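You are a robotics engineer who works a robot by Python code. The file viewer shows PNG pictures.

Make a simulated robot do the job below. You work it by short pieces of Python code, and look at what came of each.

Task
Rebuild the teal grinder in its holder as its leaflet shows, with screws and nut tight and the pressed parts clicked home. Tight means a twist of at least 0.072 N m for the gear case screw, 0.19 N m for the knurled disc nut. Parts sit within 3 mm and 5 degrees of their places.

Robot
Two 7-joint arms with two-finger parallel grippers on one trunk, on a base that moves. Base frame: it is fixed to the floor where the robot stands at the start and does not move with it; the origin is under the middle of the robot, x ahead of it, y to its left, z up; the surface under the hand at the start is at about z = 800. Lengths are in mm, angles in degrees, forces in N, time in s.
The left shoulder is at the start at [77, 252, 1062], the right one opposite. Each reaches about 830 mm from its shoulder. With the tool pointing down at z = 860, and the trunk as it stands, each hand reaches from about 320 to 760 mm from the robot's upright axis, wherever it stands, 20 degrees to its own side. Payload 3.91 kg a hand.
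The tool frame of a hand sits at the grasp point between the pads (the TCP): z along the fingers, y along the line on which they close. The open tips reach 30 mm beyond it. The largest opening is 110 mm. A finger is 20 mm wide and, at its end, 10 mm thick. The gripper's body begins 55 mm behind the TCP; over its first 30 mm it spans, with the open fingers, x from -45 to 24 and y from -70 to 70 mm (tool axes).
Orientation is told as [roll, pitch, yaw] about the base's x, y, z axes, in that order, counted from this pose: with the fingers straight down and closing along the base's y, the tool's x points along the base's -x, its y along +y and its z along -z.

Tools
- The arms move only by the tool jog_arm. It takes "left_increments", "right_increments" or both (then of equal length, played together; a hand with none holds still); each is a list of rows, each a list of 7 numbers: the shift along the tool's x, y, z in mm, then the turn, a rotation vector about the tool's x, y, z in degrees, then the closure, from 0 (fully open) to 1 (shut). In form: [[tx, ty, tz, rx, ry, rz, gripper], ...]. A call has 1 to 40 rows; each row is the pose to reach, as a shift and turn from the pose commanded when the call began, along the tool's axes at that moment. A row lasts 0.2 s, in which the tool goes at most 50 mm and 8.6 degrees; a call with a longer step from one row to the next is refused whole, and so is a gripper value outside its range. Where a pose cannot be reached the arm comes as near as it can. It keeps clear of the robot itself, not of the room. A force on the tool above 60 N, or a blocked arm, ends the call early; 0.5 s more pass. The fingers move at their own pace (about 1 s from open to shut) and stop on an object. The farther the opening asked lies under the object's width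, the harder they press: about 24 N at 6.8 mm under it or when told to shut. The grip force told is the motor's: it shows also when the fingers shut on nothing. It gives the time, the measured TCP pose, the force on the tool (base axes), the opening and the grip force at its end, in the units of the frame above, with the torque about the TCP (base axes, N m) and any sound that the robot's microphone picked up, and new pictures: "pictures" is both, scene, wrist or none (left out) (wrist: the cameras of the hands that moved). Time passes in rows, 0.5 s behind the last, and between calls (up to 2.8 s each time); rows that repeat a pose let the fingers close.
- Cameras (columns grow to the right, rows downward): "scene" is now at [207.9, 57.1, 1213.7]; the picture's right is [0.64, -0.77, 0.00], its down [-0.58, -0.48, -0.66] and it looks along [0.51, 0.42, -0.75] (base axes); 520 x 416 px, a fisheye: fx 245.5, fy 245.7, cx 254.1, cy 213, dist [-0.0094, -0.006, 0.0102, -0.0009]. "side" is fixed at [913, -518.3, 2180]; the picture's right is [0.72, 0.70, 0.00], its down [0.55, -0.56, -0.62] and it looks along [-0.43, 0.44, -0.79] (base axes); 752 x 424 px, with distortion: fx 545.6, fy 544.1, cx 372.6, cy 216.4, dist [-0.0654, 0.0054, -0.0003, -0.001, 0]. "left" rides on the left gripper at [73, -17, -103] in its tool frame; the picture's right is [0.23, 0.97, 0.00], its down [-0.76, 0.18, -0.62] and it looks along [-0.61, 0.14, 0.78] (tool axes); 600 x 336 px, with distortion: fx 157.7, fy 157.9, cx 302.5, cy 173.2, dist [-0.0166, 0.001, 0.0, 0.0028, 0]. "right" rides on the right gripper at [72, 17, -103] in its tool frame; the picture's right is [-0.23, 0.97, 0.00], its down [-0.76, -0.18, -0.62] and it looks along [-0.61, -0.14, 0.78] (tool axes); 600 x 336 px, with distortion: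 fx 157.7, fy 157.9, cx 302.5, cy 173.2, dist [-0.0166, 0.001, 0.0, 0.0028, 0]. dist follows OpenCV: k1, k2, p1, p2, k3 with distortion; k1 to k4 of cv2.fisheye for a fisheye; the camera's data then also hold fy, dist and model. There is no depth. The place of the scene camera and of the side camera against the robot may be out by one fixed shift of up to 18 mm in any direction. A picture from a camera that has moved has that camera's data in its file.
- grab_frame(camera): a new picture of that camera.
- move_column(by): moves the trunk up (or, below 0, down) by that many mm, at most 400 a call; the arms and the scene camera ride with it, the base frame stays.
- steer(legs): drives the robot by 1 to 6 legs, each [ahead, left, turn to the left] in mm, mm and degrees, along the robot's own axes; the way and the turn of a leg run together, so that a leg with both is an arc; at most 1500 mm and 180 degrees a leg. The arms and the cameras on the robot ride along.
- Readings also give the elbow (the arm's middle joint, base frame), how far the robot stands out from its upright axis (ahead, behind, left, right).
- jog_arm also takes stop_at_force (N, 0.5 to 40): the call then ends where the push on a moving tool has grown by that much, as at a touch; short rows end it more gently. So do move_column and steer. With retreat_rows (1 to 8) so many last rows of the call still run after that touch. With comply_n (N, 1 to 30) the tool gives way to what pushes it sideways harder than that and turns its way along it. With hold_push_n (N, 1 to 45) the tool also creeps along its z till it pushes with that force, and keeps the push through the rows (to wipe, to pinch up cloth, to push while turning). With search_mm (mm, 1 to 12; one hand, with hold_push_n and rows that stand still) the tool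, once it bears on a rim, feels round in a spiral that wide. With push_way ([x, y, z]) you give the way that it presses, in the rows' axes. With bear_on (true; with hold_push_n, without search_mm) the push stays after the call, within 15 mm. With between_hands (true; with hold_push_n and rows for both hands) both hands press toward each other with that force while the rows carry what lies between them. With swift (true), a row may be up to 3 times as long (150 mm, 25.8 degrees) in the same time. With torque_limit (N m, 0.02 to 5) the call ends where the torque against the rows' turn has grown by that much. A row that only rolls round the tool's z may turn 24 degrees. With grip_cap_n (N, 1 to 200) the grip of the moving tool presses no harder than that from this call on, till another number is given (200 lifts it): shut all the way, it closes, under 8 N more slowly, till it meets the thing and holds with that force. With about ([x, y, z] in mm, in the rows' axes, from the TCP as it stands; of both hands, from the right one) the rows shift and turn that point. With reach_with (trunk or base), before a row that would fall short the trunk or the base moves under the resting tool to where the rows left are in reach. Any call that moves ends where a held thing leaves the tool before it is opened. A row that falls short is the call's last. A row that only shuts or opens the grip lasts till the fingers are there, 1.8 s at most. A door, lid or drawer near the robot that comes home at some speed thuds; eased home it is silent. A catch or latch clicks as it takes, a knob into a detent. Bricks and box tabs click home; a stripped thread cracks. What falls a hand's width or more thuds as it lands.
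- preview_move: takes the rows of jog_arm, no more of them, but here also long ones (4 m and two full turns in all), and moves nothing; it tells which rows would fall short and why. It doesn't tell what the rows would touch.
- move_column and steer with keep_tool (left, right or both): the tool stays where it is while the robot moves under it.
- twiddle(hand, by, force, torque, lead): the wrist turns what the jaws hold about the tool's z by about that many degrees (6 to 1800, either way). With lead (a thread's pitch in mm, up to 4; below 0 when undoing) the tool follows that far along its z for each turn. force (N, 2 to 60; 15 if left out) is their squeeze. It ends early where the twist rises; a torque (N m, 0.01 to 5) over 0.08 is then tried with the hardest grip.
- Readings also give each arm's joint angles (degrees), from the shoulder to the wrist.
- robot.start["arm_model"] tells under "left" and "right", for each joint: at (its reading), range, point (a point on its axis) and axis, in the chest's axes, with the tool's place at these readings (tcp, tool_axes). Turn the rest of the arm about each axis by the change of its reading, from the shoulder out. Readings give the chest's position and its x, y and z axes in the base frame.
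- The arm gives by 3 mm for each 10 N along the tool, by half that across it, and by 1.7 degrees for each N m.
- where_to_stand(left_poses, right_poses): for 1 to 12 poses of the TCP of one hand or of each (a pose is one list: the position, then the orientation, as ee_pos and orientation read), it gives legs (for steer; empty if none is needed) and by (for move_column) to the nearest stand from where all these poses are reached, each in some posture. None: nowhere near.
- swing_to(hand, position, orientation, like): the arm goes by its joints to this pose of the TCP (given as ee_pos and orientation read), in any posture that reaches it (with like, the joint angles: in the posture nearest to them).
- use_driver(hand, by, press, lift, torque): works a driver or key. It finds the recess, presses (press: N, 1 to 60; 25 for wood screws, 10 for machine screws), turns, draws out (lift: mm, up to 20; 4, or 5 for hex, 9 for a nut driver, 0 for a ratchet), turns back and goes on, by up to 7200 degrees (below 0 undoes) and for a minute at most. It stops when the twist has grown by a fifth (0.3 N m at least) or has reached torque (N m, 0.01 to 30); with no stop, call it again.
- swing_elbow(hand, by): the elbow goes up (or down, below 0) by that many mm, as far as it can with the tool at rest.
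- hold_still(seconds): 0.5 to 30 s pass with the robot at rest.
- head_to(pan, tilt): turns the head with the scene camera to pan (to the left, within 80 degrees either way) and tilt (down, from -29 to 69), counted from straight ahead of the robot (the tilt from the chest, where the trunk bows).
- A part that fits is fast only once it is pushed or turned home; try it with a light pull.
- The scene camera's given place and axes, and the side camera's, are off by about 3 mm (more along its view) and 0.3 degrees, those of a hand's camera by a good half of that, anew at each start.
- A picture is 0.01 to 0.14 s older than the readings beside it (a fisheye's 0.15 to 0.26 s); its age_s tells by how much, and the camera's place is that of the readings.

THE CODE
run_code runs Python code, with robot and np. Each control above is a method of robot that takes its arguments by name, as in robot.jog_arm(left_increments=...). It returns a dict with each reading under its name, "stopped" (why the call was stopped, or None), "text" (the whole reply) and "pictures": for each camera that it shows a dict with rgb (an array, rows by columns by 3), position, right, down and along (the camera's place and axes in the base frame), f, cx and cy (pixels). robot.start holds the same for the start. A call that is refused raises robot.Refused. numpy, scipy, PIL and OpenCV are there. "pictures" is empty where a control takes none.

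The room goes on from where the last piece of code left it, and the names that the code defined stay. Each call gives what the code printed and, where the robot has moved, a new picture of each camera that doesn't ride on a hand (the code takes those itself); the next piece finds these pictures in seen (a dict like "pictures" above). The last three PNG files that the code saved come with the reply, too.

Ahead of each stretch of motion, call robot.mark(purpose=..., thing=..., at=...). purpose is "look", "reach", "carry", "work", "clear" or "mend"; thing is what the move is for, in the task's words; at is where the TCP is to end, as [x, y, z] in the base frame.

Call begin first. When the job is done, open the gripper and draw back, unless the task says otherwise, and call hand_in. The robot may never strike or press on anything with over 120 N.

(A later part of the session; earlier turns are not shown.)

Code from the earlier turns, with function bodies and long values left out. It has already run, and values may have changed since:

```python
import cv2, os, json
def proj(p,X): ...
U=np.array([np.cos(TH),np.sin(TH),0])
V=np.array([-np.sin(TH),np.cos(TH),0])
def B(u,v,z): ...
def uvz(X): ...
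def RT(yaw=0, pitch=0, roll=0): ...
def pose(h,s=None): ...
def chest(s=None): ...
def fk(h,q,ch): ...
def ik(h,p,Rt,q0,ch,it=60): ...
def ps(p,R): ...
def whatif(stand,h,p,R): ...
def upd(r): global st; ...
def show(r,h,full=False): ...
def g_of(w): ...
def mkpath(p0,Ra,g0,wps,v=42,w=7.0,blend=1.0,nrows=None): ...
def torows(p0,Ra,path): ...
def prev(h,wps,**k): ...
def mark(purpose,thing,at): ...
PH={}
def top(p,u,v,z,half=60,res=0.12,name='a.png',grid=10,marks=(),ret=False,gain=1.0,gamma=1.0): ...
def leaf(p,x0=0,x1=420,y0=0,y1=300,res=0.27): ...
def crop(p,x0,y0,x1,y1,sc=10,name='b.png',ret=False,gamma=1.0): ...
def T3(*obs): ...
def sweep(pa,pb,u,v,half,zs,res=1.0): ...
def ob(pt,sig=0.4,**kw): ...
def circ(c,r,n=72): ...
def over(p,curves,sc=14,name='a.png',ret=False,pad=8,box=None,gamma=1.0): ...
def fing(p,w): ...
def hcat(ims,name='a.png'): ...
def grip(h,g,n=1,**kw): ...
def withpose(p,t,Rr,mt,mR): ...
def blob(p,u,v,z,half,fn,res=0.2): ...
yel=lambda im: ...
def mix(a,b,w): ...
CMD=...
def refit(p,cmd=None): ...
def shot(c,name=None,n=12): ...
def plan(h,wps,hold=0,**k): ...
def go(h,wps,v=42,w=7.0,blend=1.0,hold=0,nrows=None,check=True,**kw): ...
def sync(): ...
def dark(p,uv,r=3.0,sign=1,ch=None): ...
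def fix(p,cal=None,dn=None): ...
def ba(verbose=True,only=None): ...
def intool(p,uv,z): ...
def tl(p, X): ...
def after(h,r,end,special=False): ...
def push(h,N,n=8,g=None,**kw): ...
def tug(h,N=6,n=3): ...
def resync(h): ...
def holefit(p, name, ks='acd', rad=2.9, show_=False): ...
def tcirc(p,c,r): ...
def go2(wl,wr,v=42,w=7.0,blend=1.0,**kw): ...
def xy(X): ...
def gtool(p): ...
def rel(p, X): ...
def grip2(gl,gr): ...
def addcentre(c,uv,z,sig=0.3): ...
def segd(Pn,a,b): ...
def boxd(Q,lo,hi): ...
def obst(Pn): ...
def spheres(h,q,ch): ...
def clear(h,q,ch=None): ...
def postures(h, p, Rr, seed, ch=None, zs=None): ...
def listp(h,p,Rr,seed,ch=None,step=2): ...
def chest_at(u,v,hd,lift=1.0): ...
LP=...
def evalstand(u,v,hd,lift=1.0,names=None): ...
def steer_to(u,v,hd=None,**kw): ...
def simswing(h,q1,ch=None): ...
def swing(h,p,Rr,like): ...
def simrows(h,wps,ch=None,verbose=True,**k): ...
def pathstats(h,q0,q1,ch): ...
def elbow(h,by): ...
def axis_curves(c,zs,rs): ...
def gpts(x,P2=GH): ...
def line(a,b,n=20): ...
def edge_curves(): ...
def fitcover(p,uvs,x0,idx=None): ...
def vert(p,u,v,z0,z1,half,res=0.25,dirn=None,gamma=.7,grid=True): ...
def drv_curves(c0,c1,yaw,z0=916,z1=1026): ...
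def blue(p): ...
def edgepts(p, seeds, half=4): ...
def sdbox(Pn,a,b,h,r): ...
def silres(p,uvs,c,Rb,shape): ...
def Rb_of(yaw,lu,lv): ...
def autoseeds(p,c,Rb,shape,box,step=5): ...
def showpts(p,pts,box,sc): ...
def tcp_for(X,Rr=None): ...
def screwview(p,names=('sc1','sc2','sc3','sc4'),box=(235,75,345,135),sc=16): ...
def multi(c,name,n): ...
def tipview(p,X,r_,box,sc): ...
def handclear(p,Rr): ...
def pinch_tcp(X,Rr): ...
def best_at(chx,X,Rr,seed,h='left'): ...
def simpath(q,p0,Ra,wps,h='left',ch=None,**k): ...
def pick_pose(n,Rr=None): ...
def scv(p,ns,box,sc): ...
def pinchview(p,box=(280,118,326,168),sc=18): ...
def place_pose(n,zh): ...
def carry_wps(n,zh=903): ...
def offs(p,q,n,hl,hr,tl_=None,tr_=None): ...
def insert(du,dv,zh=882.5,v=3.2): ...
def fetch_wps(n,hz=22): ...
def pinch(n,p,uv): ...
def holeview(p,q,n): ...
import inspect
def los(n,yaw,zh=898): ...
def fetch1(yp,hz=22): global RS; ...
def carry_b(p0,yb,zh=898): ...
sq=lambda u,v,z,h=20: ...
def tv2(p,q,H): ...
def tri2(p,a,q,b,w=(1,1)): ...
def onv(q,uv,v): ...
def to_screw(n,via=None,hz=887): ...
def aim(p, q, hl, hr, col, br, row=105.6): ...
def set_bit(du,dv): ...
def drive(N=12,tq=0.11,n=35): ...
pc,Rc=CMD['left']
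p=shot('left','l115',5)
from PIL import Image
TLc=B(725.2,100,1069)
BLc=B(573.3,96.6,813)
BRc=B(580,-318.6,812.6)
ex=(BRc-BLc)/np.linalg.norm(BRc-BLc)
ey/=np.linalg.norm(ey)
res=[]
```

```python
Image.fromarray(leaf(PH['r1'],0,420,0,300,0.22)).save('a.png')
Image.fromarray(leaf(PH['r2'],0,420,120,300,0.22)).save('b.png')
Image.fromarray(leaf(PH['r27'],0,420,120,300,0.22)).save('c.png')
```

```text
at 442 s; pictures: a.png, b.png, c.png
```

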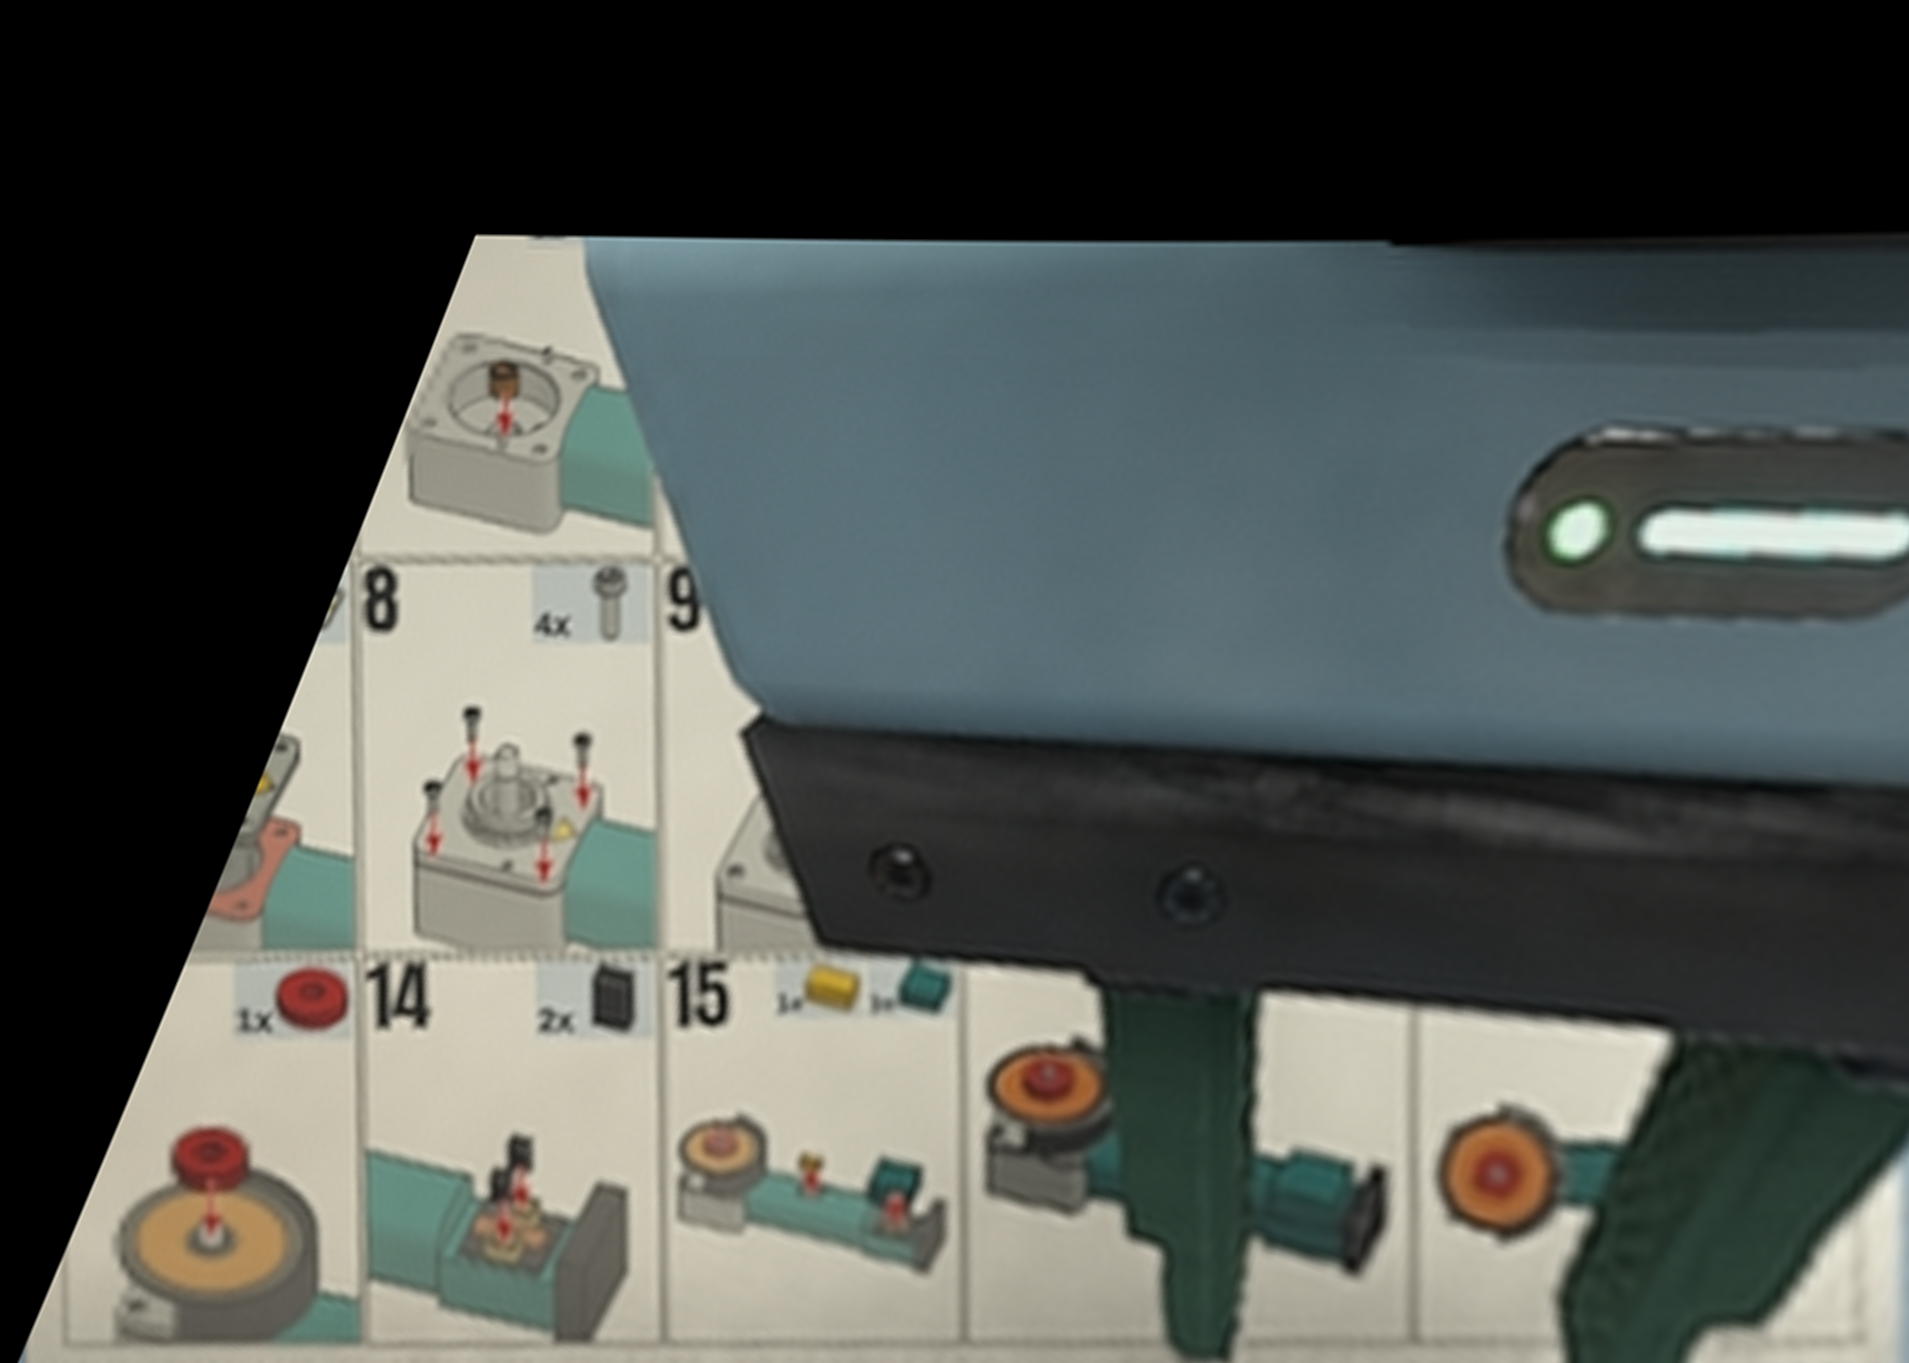

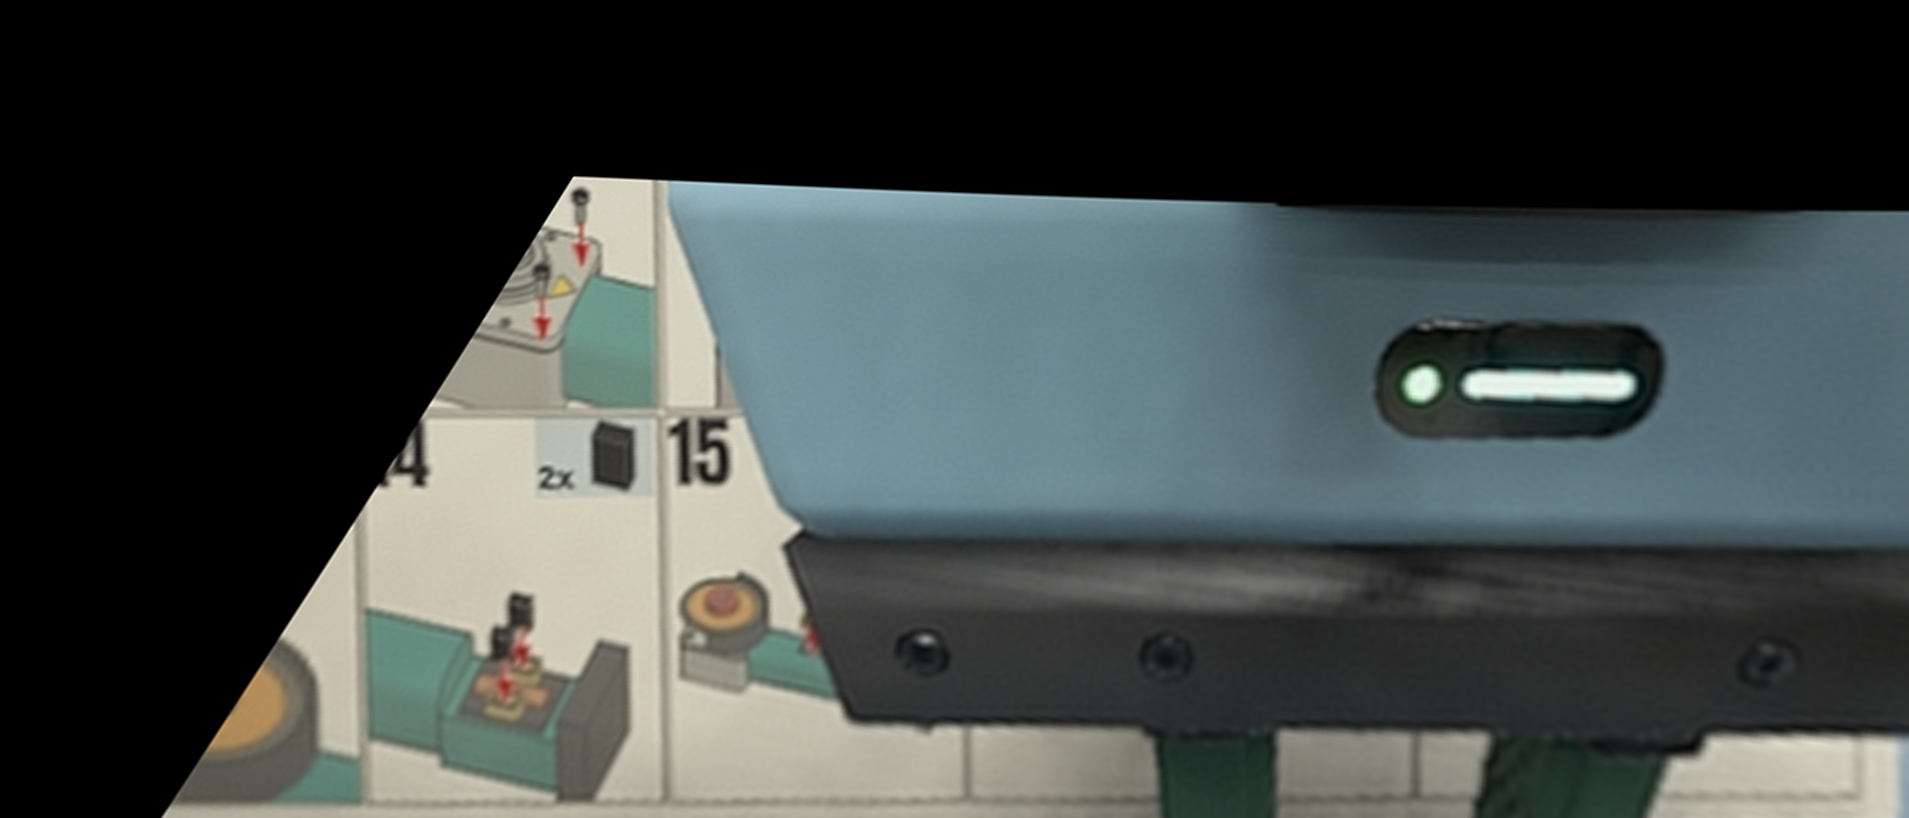

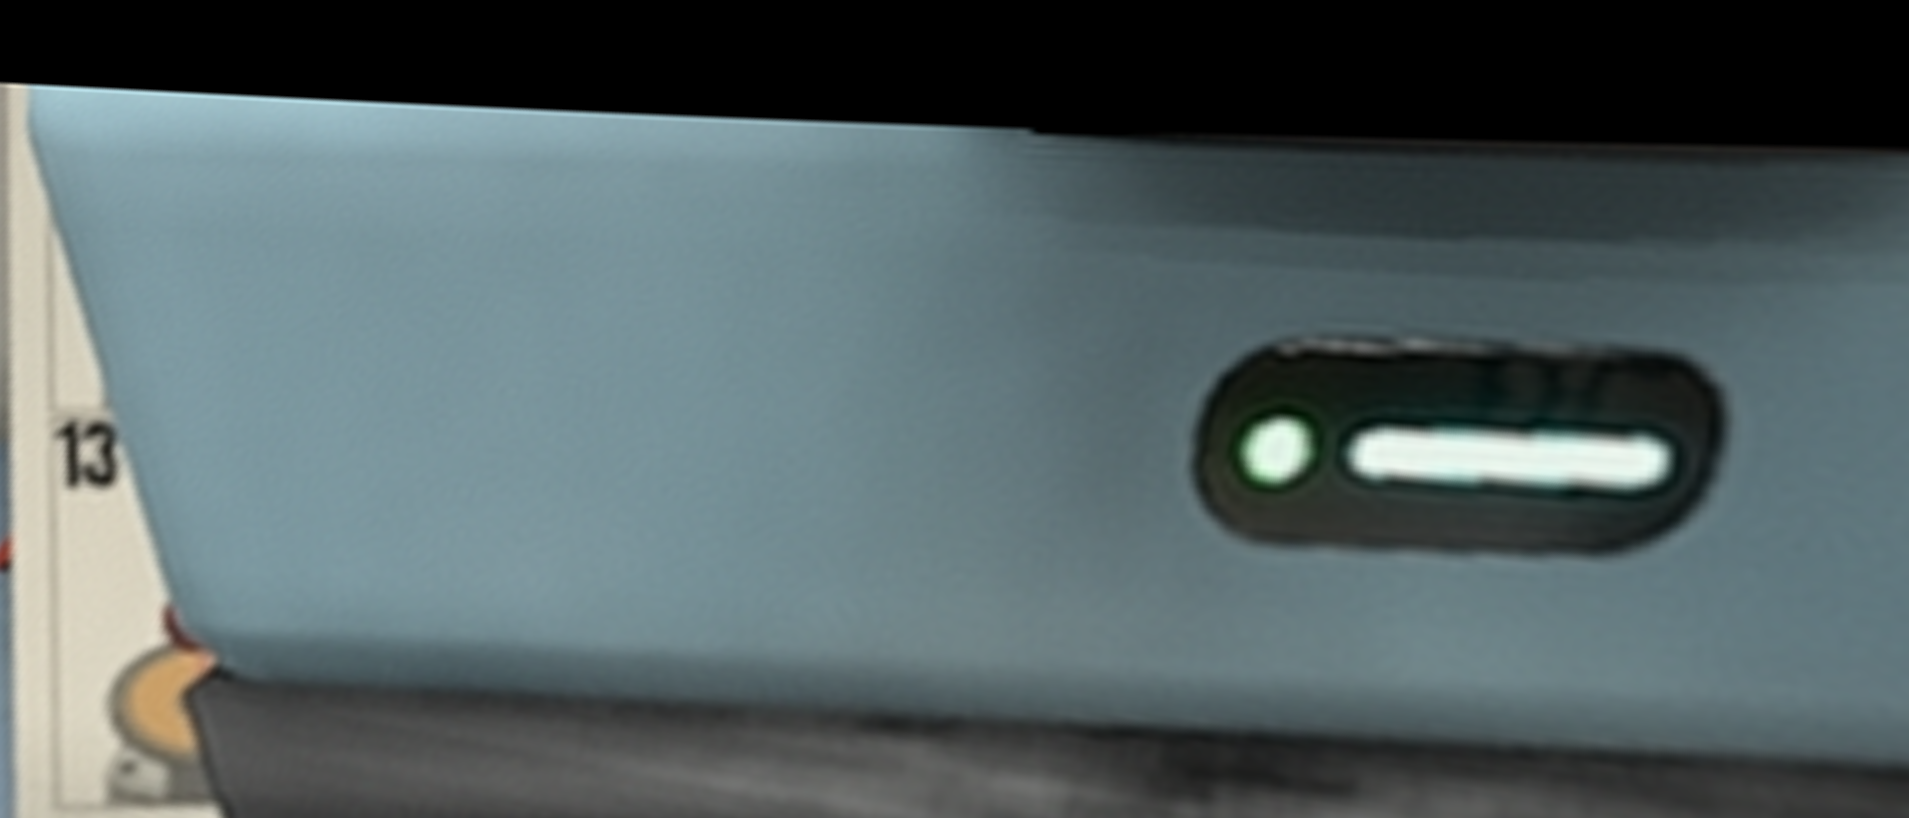

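```python
print([r_ for r_ in sorted(res,reverse=True) if r_[1][0] in 's'][:8])
ks=[r_[1] for r_ in sorted(res,reverse=True) if r_[1][0]=='s' and not r_[1].startswith('side')][:2]
Image.fromarray(leaf(PH[ks[0]],0,420,110,300,0.22)).save('a.png')
Image.fromarray(leaf(PH[ks[1]],0,420,110,300,0.22)).save('b.png')
Image.fromarray(leaf(PH['d1'],0,420,110,300,0.22)).save('c.png')
```

```text
[(13.7, 'scene0', [4.8, 4.4, 4.5]), (13.7, 's5', [4.8, 4.4, 4.5]), (13.7, 's2', [4.8, 4.4, 4.5]), (13.7, 's1', [4.8, 4.4, 4.5]), (11.5, 's6', [4.5, 3.4, 3.6]), (11.5, 's30', [4.5, 3.4, 3.6]), (11.5, 's22', [4.5, 3.4, 3.6]), (9.8, 's54', [3.6, 3.0, 3.2])]
at 442 s; pictures: a.png, b.png, c.png
```

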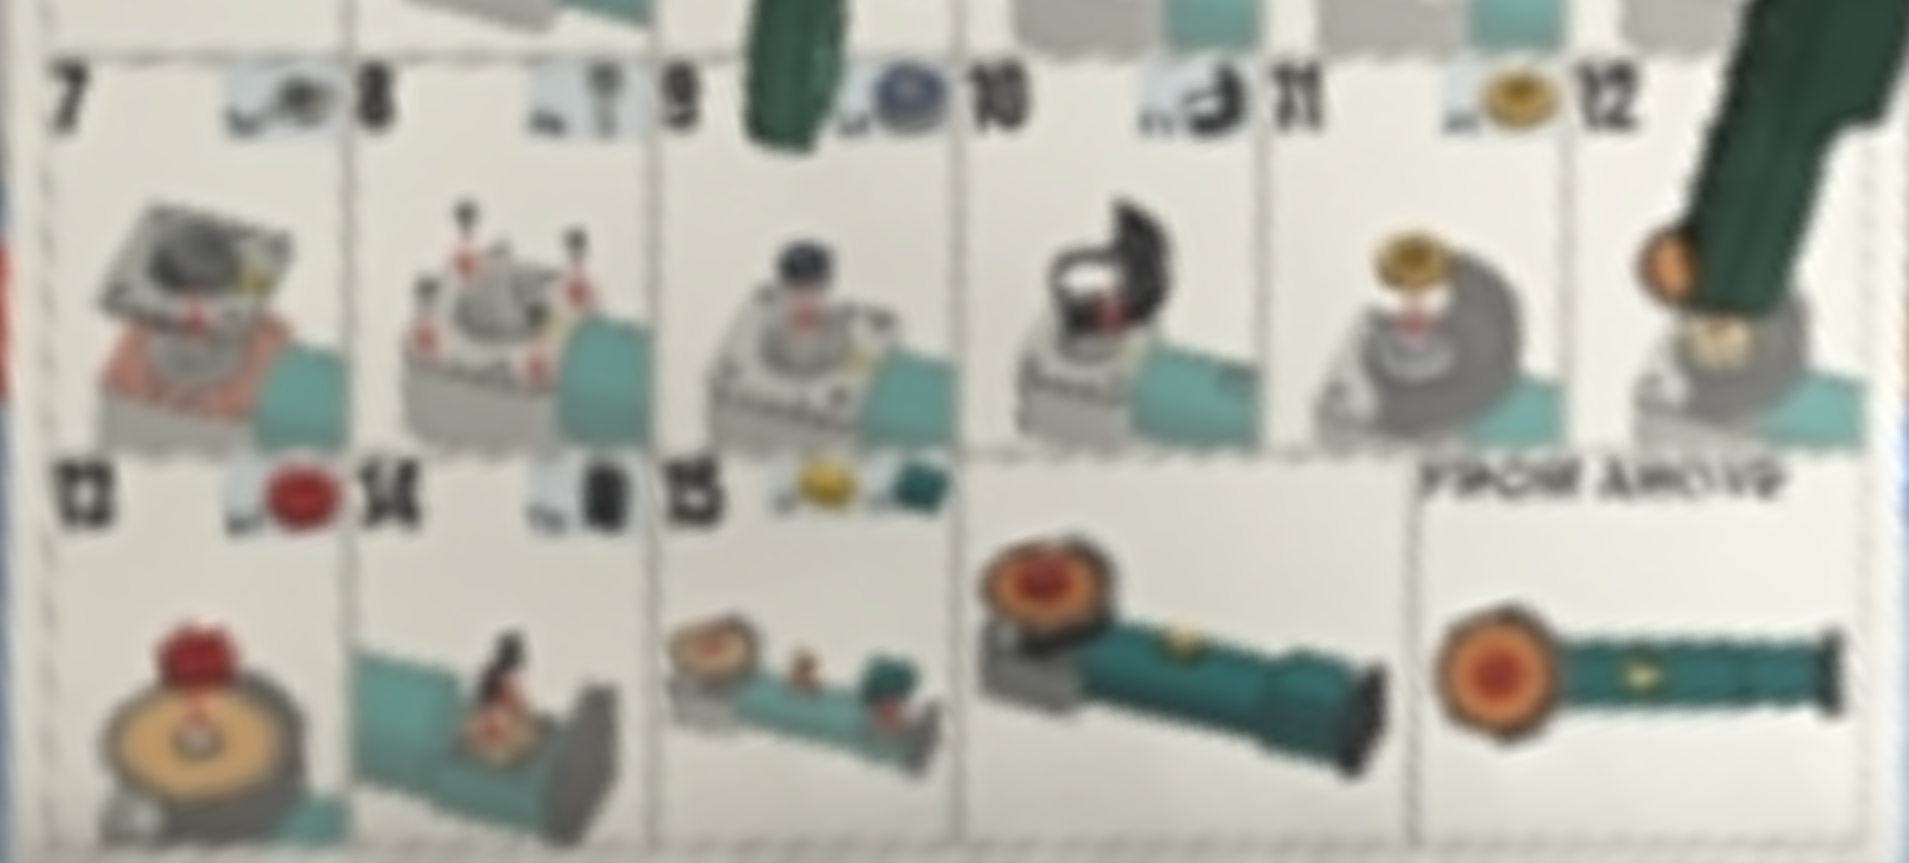

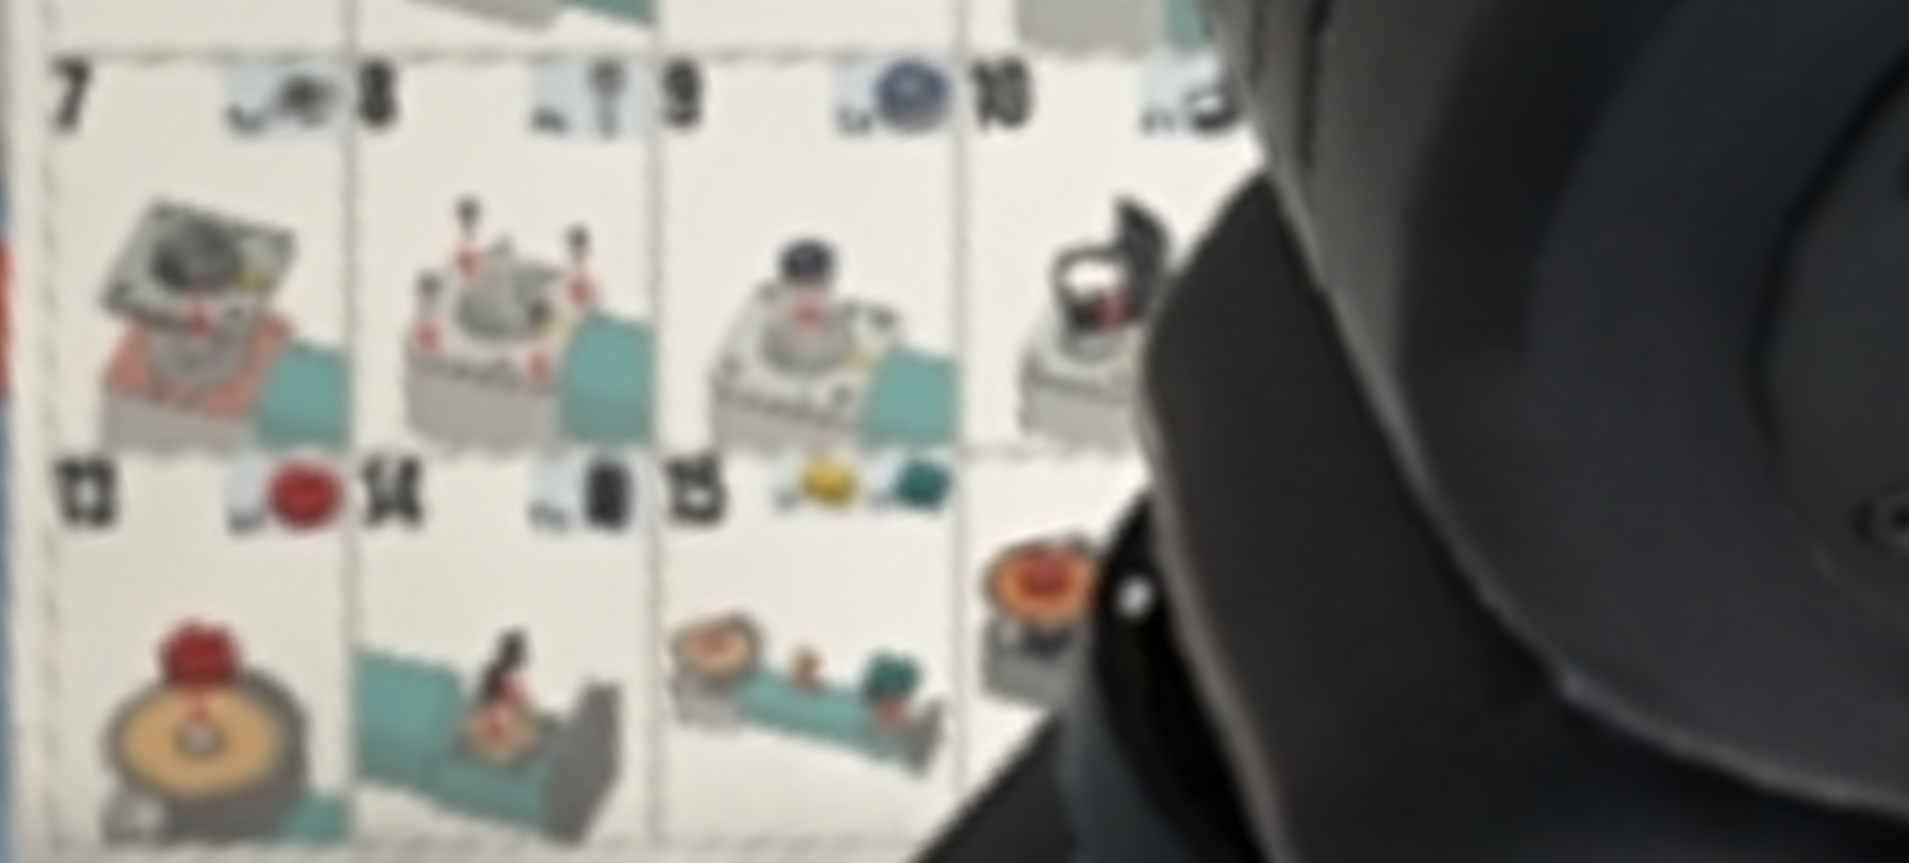

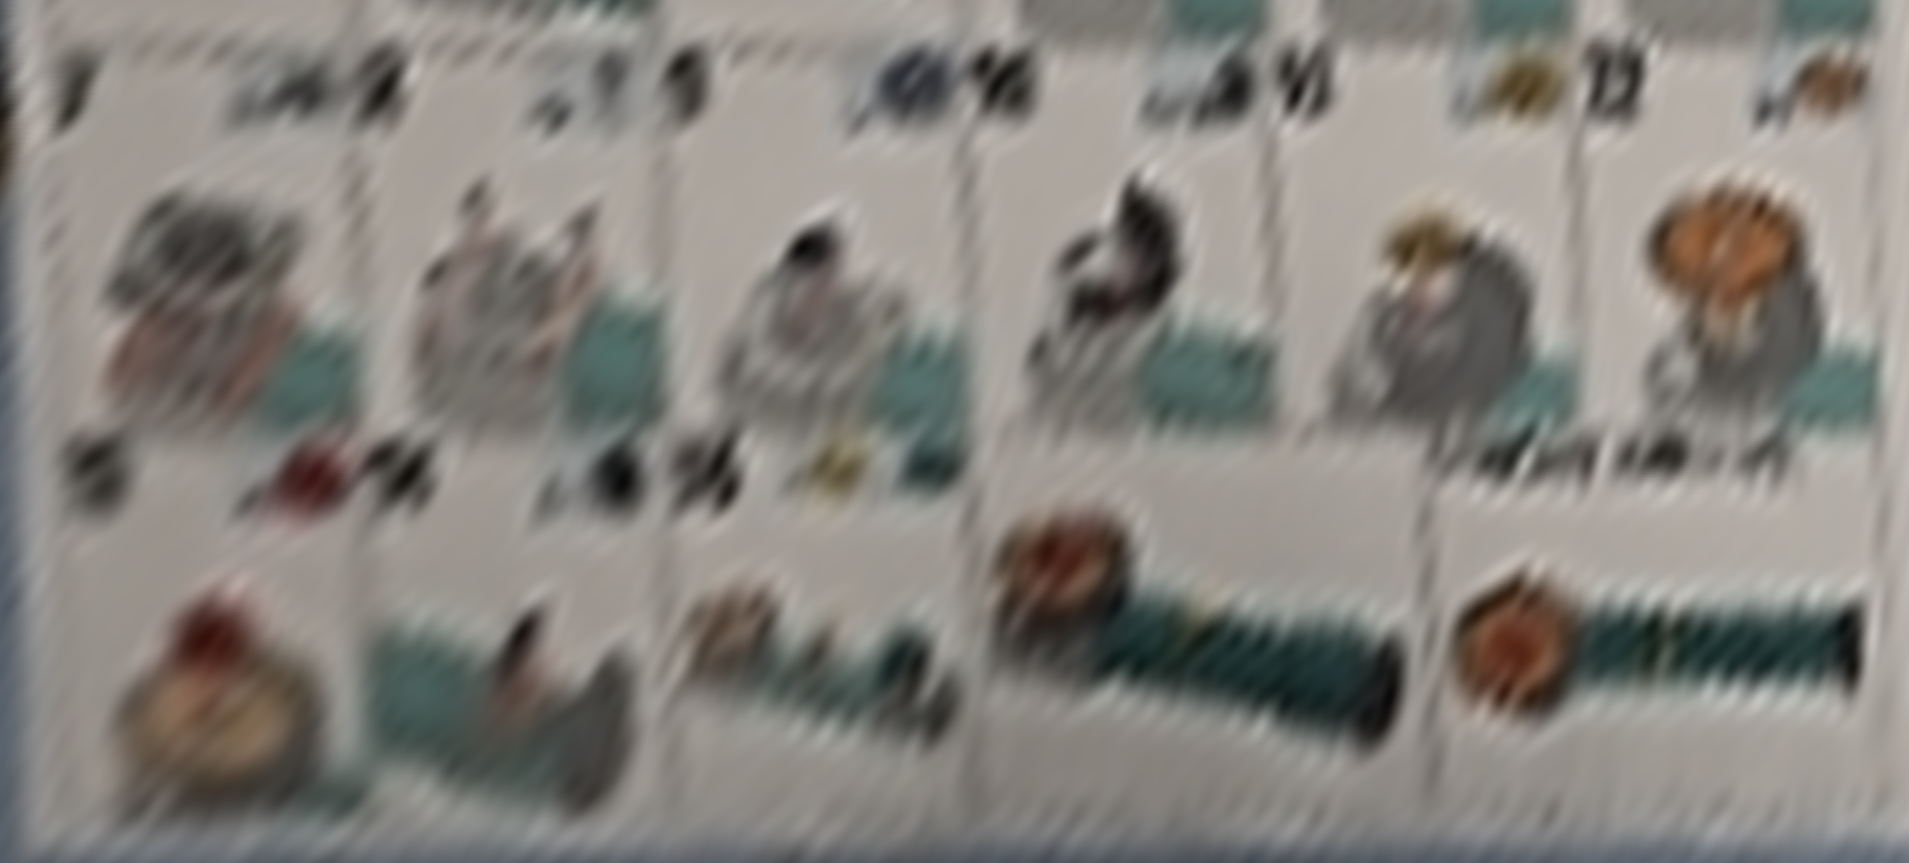

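```python
def views(X,excl=()):
    out=[]
    for k,pp in PH.items():
        if k[0] not in 'lr' or k in excl: continue
        d=X-pp['position']; 
        if d@pp['along']<=0.2*np.linalg.norm(d): continue
        a=proj(pp,np.array([X,X+U*10,X+V*10])); 
        if not(8<a[0,0]<592 and 8<a[0,1]<(175+ (a[0,0]-300)*0.07*(1 if k[0]=='l' else -1) if 150<a[0,0]<450 else 230)): continue
        out.append((round(float(np.sqrt(abs(np.cross(a[1]-a[0],a[2]-a[0])))),1),k,int(np.degrees(np.arctan2(-d[2],np.linalg.norm(d[:2])))),int(np.degrees(np.arctan2(d@V,d@U)))))
    return sorted(out,reverse=True)
vb=views(B(403,465.5,811)); print(vb[:30])
```

```text
[(11.3, 'l93', 31, 124), (10.9, 'l92', 33, 124), (7.2, 'r94', 31, 81), (7.2, 'r92', 31, 81), (7.2, 'r80', 31, 81), (7.2, 'r56', 31, 82), (7.1, 'r32', 35, 89), (7.0, 'r33', 35, 89), (7.0, 'r31', 35, 89), (6.3, 'r26', 36, 90), (6.3, 'r25', 36, 90), (5.8, 'r24', 41, 90), (5.7, 'r30', 46, 89), (5.5, 'l112', 52, 114), (5.4, 'l105', 57, 121), (5.3, 'l113', 50, 114), (5.2, 'left0', 66, 75), (5.1, 'l104', 59, 122), (5.1, 'l101', 31, 124), (5.1, 'l100', 31, 124), (5.0, 'l99', 31, 125), (5.0, 'l98', 33, 126), (4.7, 'l79', 33, 121), (4.7, 'l78', 33, 121), (4.7, 'l77', 36, 121), (4.7, 'l107', 48, 125), (4.6, 'l106', 49, 125), (4.5, 'l110', 53, 133), (4.5, 'l109', 54, 133), (4.5, 'l108', 47, 125)]
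at 442 s; pictures: none, as the robot has not moved
```

```python
ks=['l105','l104','l112','l110','l97','r30','left0','l96']
ims=[top(PH[k],403,465.5,811,half=32,res=0.14,ret=True,gamma=.9) for k in ks]
for im,k in zip(ims,ks): cv2.putText(im,k,(30,40),0,0.7,(255,255,255),2)
Image.fromarray(np.vstack([np.hstack(ims[:4]),np.hstack(ims[4:])])).save('a.png')
```

```text
at 442 s; pictures: a.png
```

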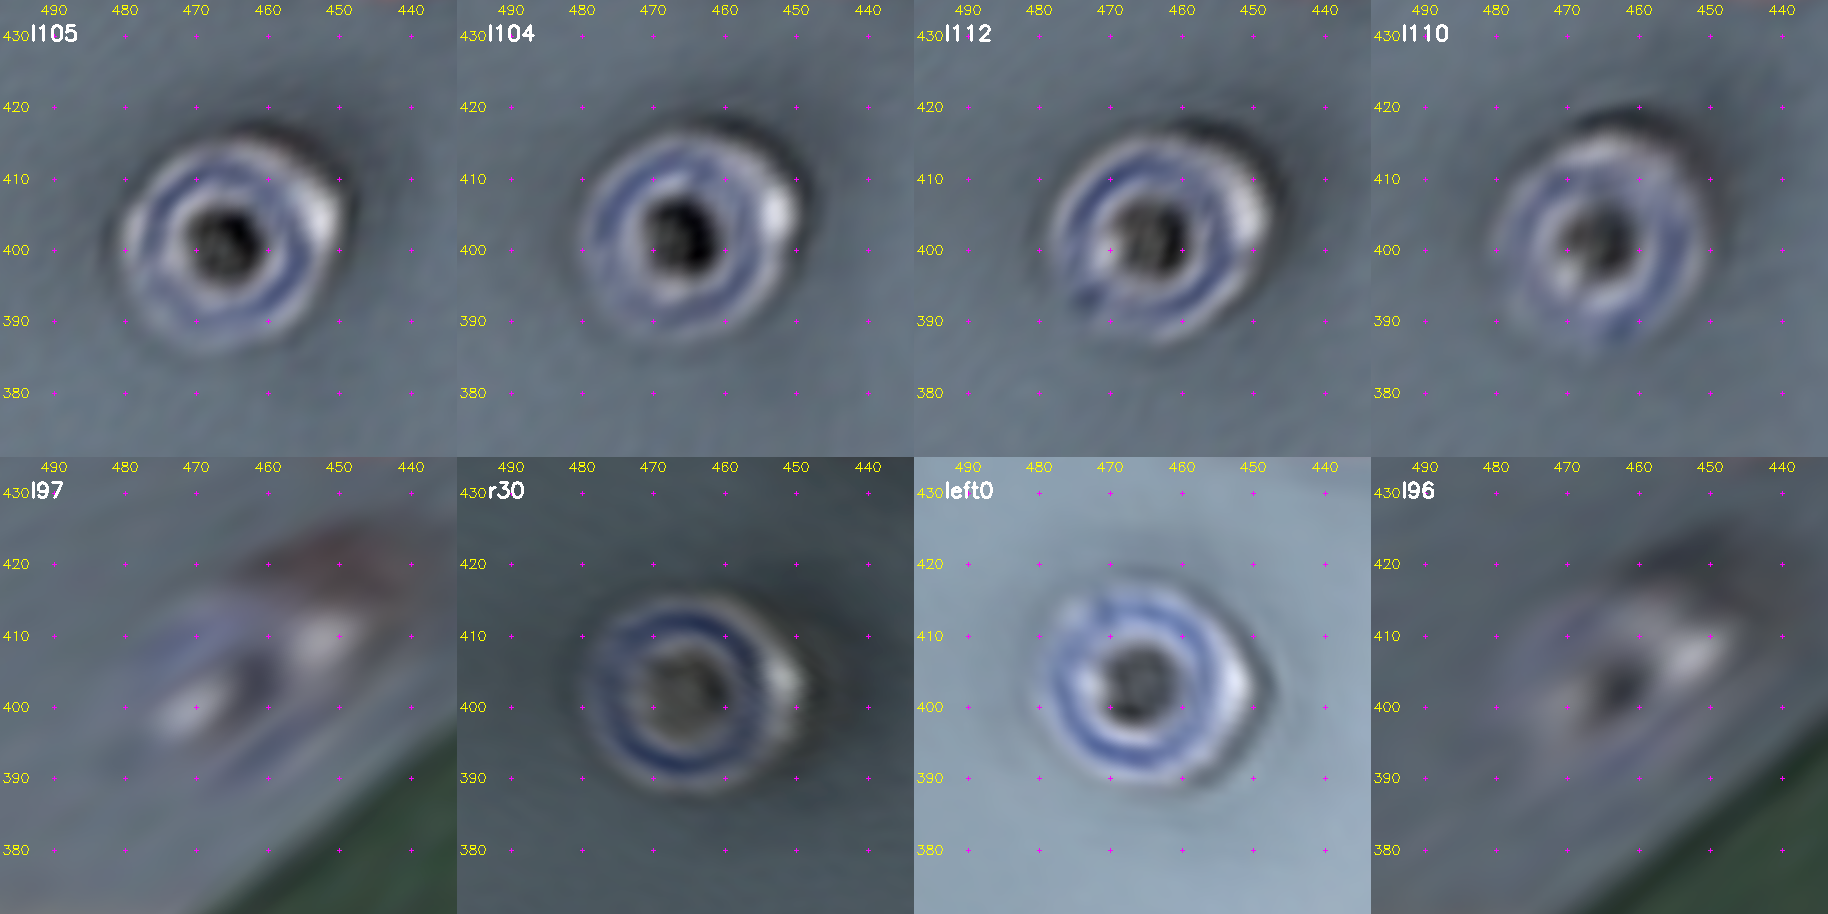

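```python
S0=B(470.2,239.3,0)
cs=[circ(S0+[0,0,887],21),circ(S0+[0,0,887],14.5),circ(S0+[0,0,879],14.5),circ(S0+[0,0,879],10)]
ims=[]
for k in['l92','l96','l98','r114','l109','l112']:
    pp=PH[k]; uv=proj(pp,S0+[0,0,885])[0]; s=np.linalg.norm(proj(pp,circ(S0+[0,0,885],26))-uv,axis=1).max(); s=int(s)+2; sc=max(1,int(320/s))
    box=(int(uv[0])-s,int(uv[1])-s,int(uv[0])+s,int(uv[1])+s)
    im=over(pp,cs,sc,box=box,ret=True,gamma=.9); im=np.array(im); ims.append(cv2.resize(im,(640,640)))
Image.fromarray(np.vstack([np.hstack(ims[:3]),np.hstack(ims[3:])])).save('a.png')
```

```text
at 442 s; pictures: a.png
```

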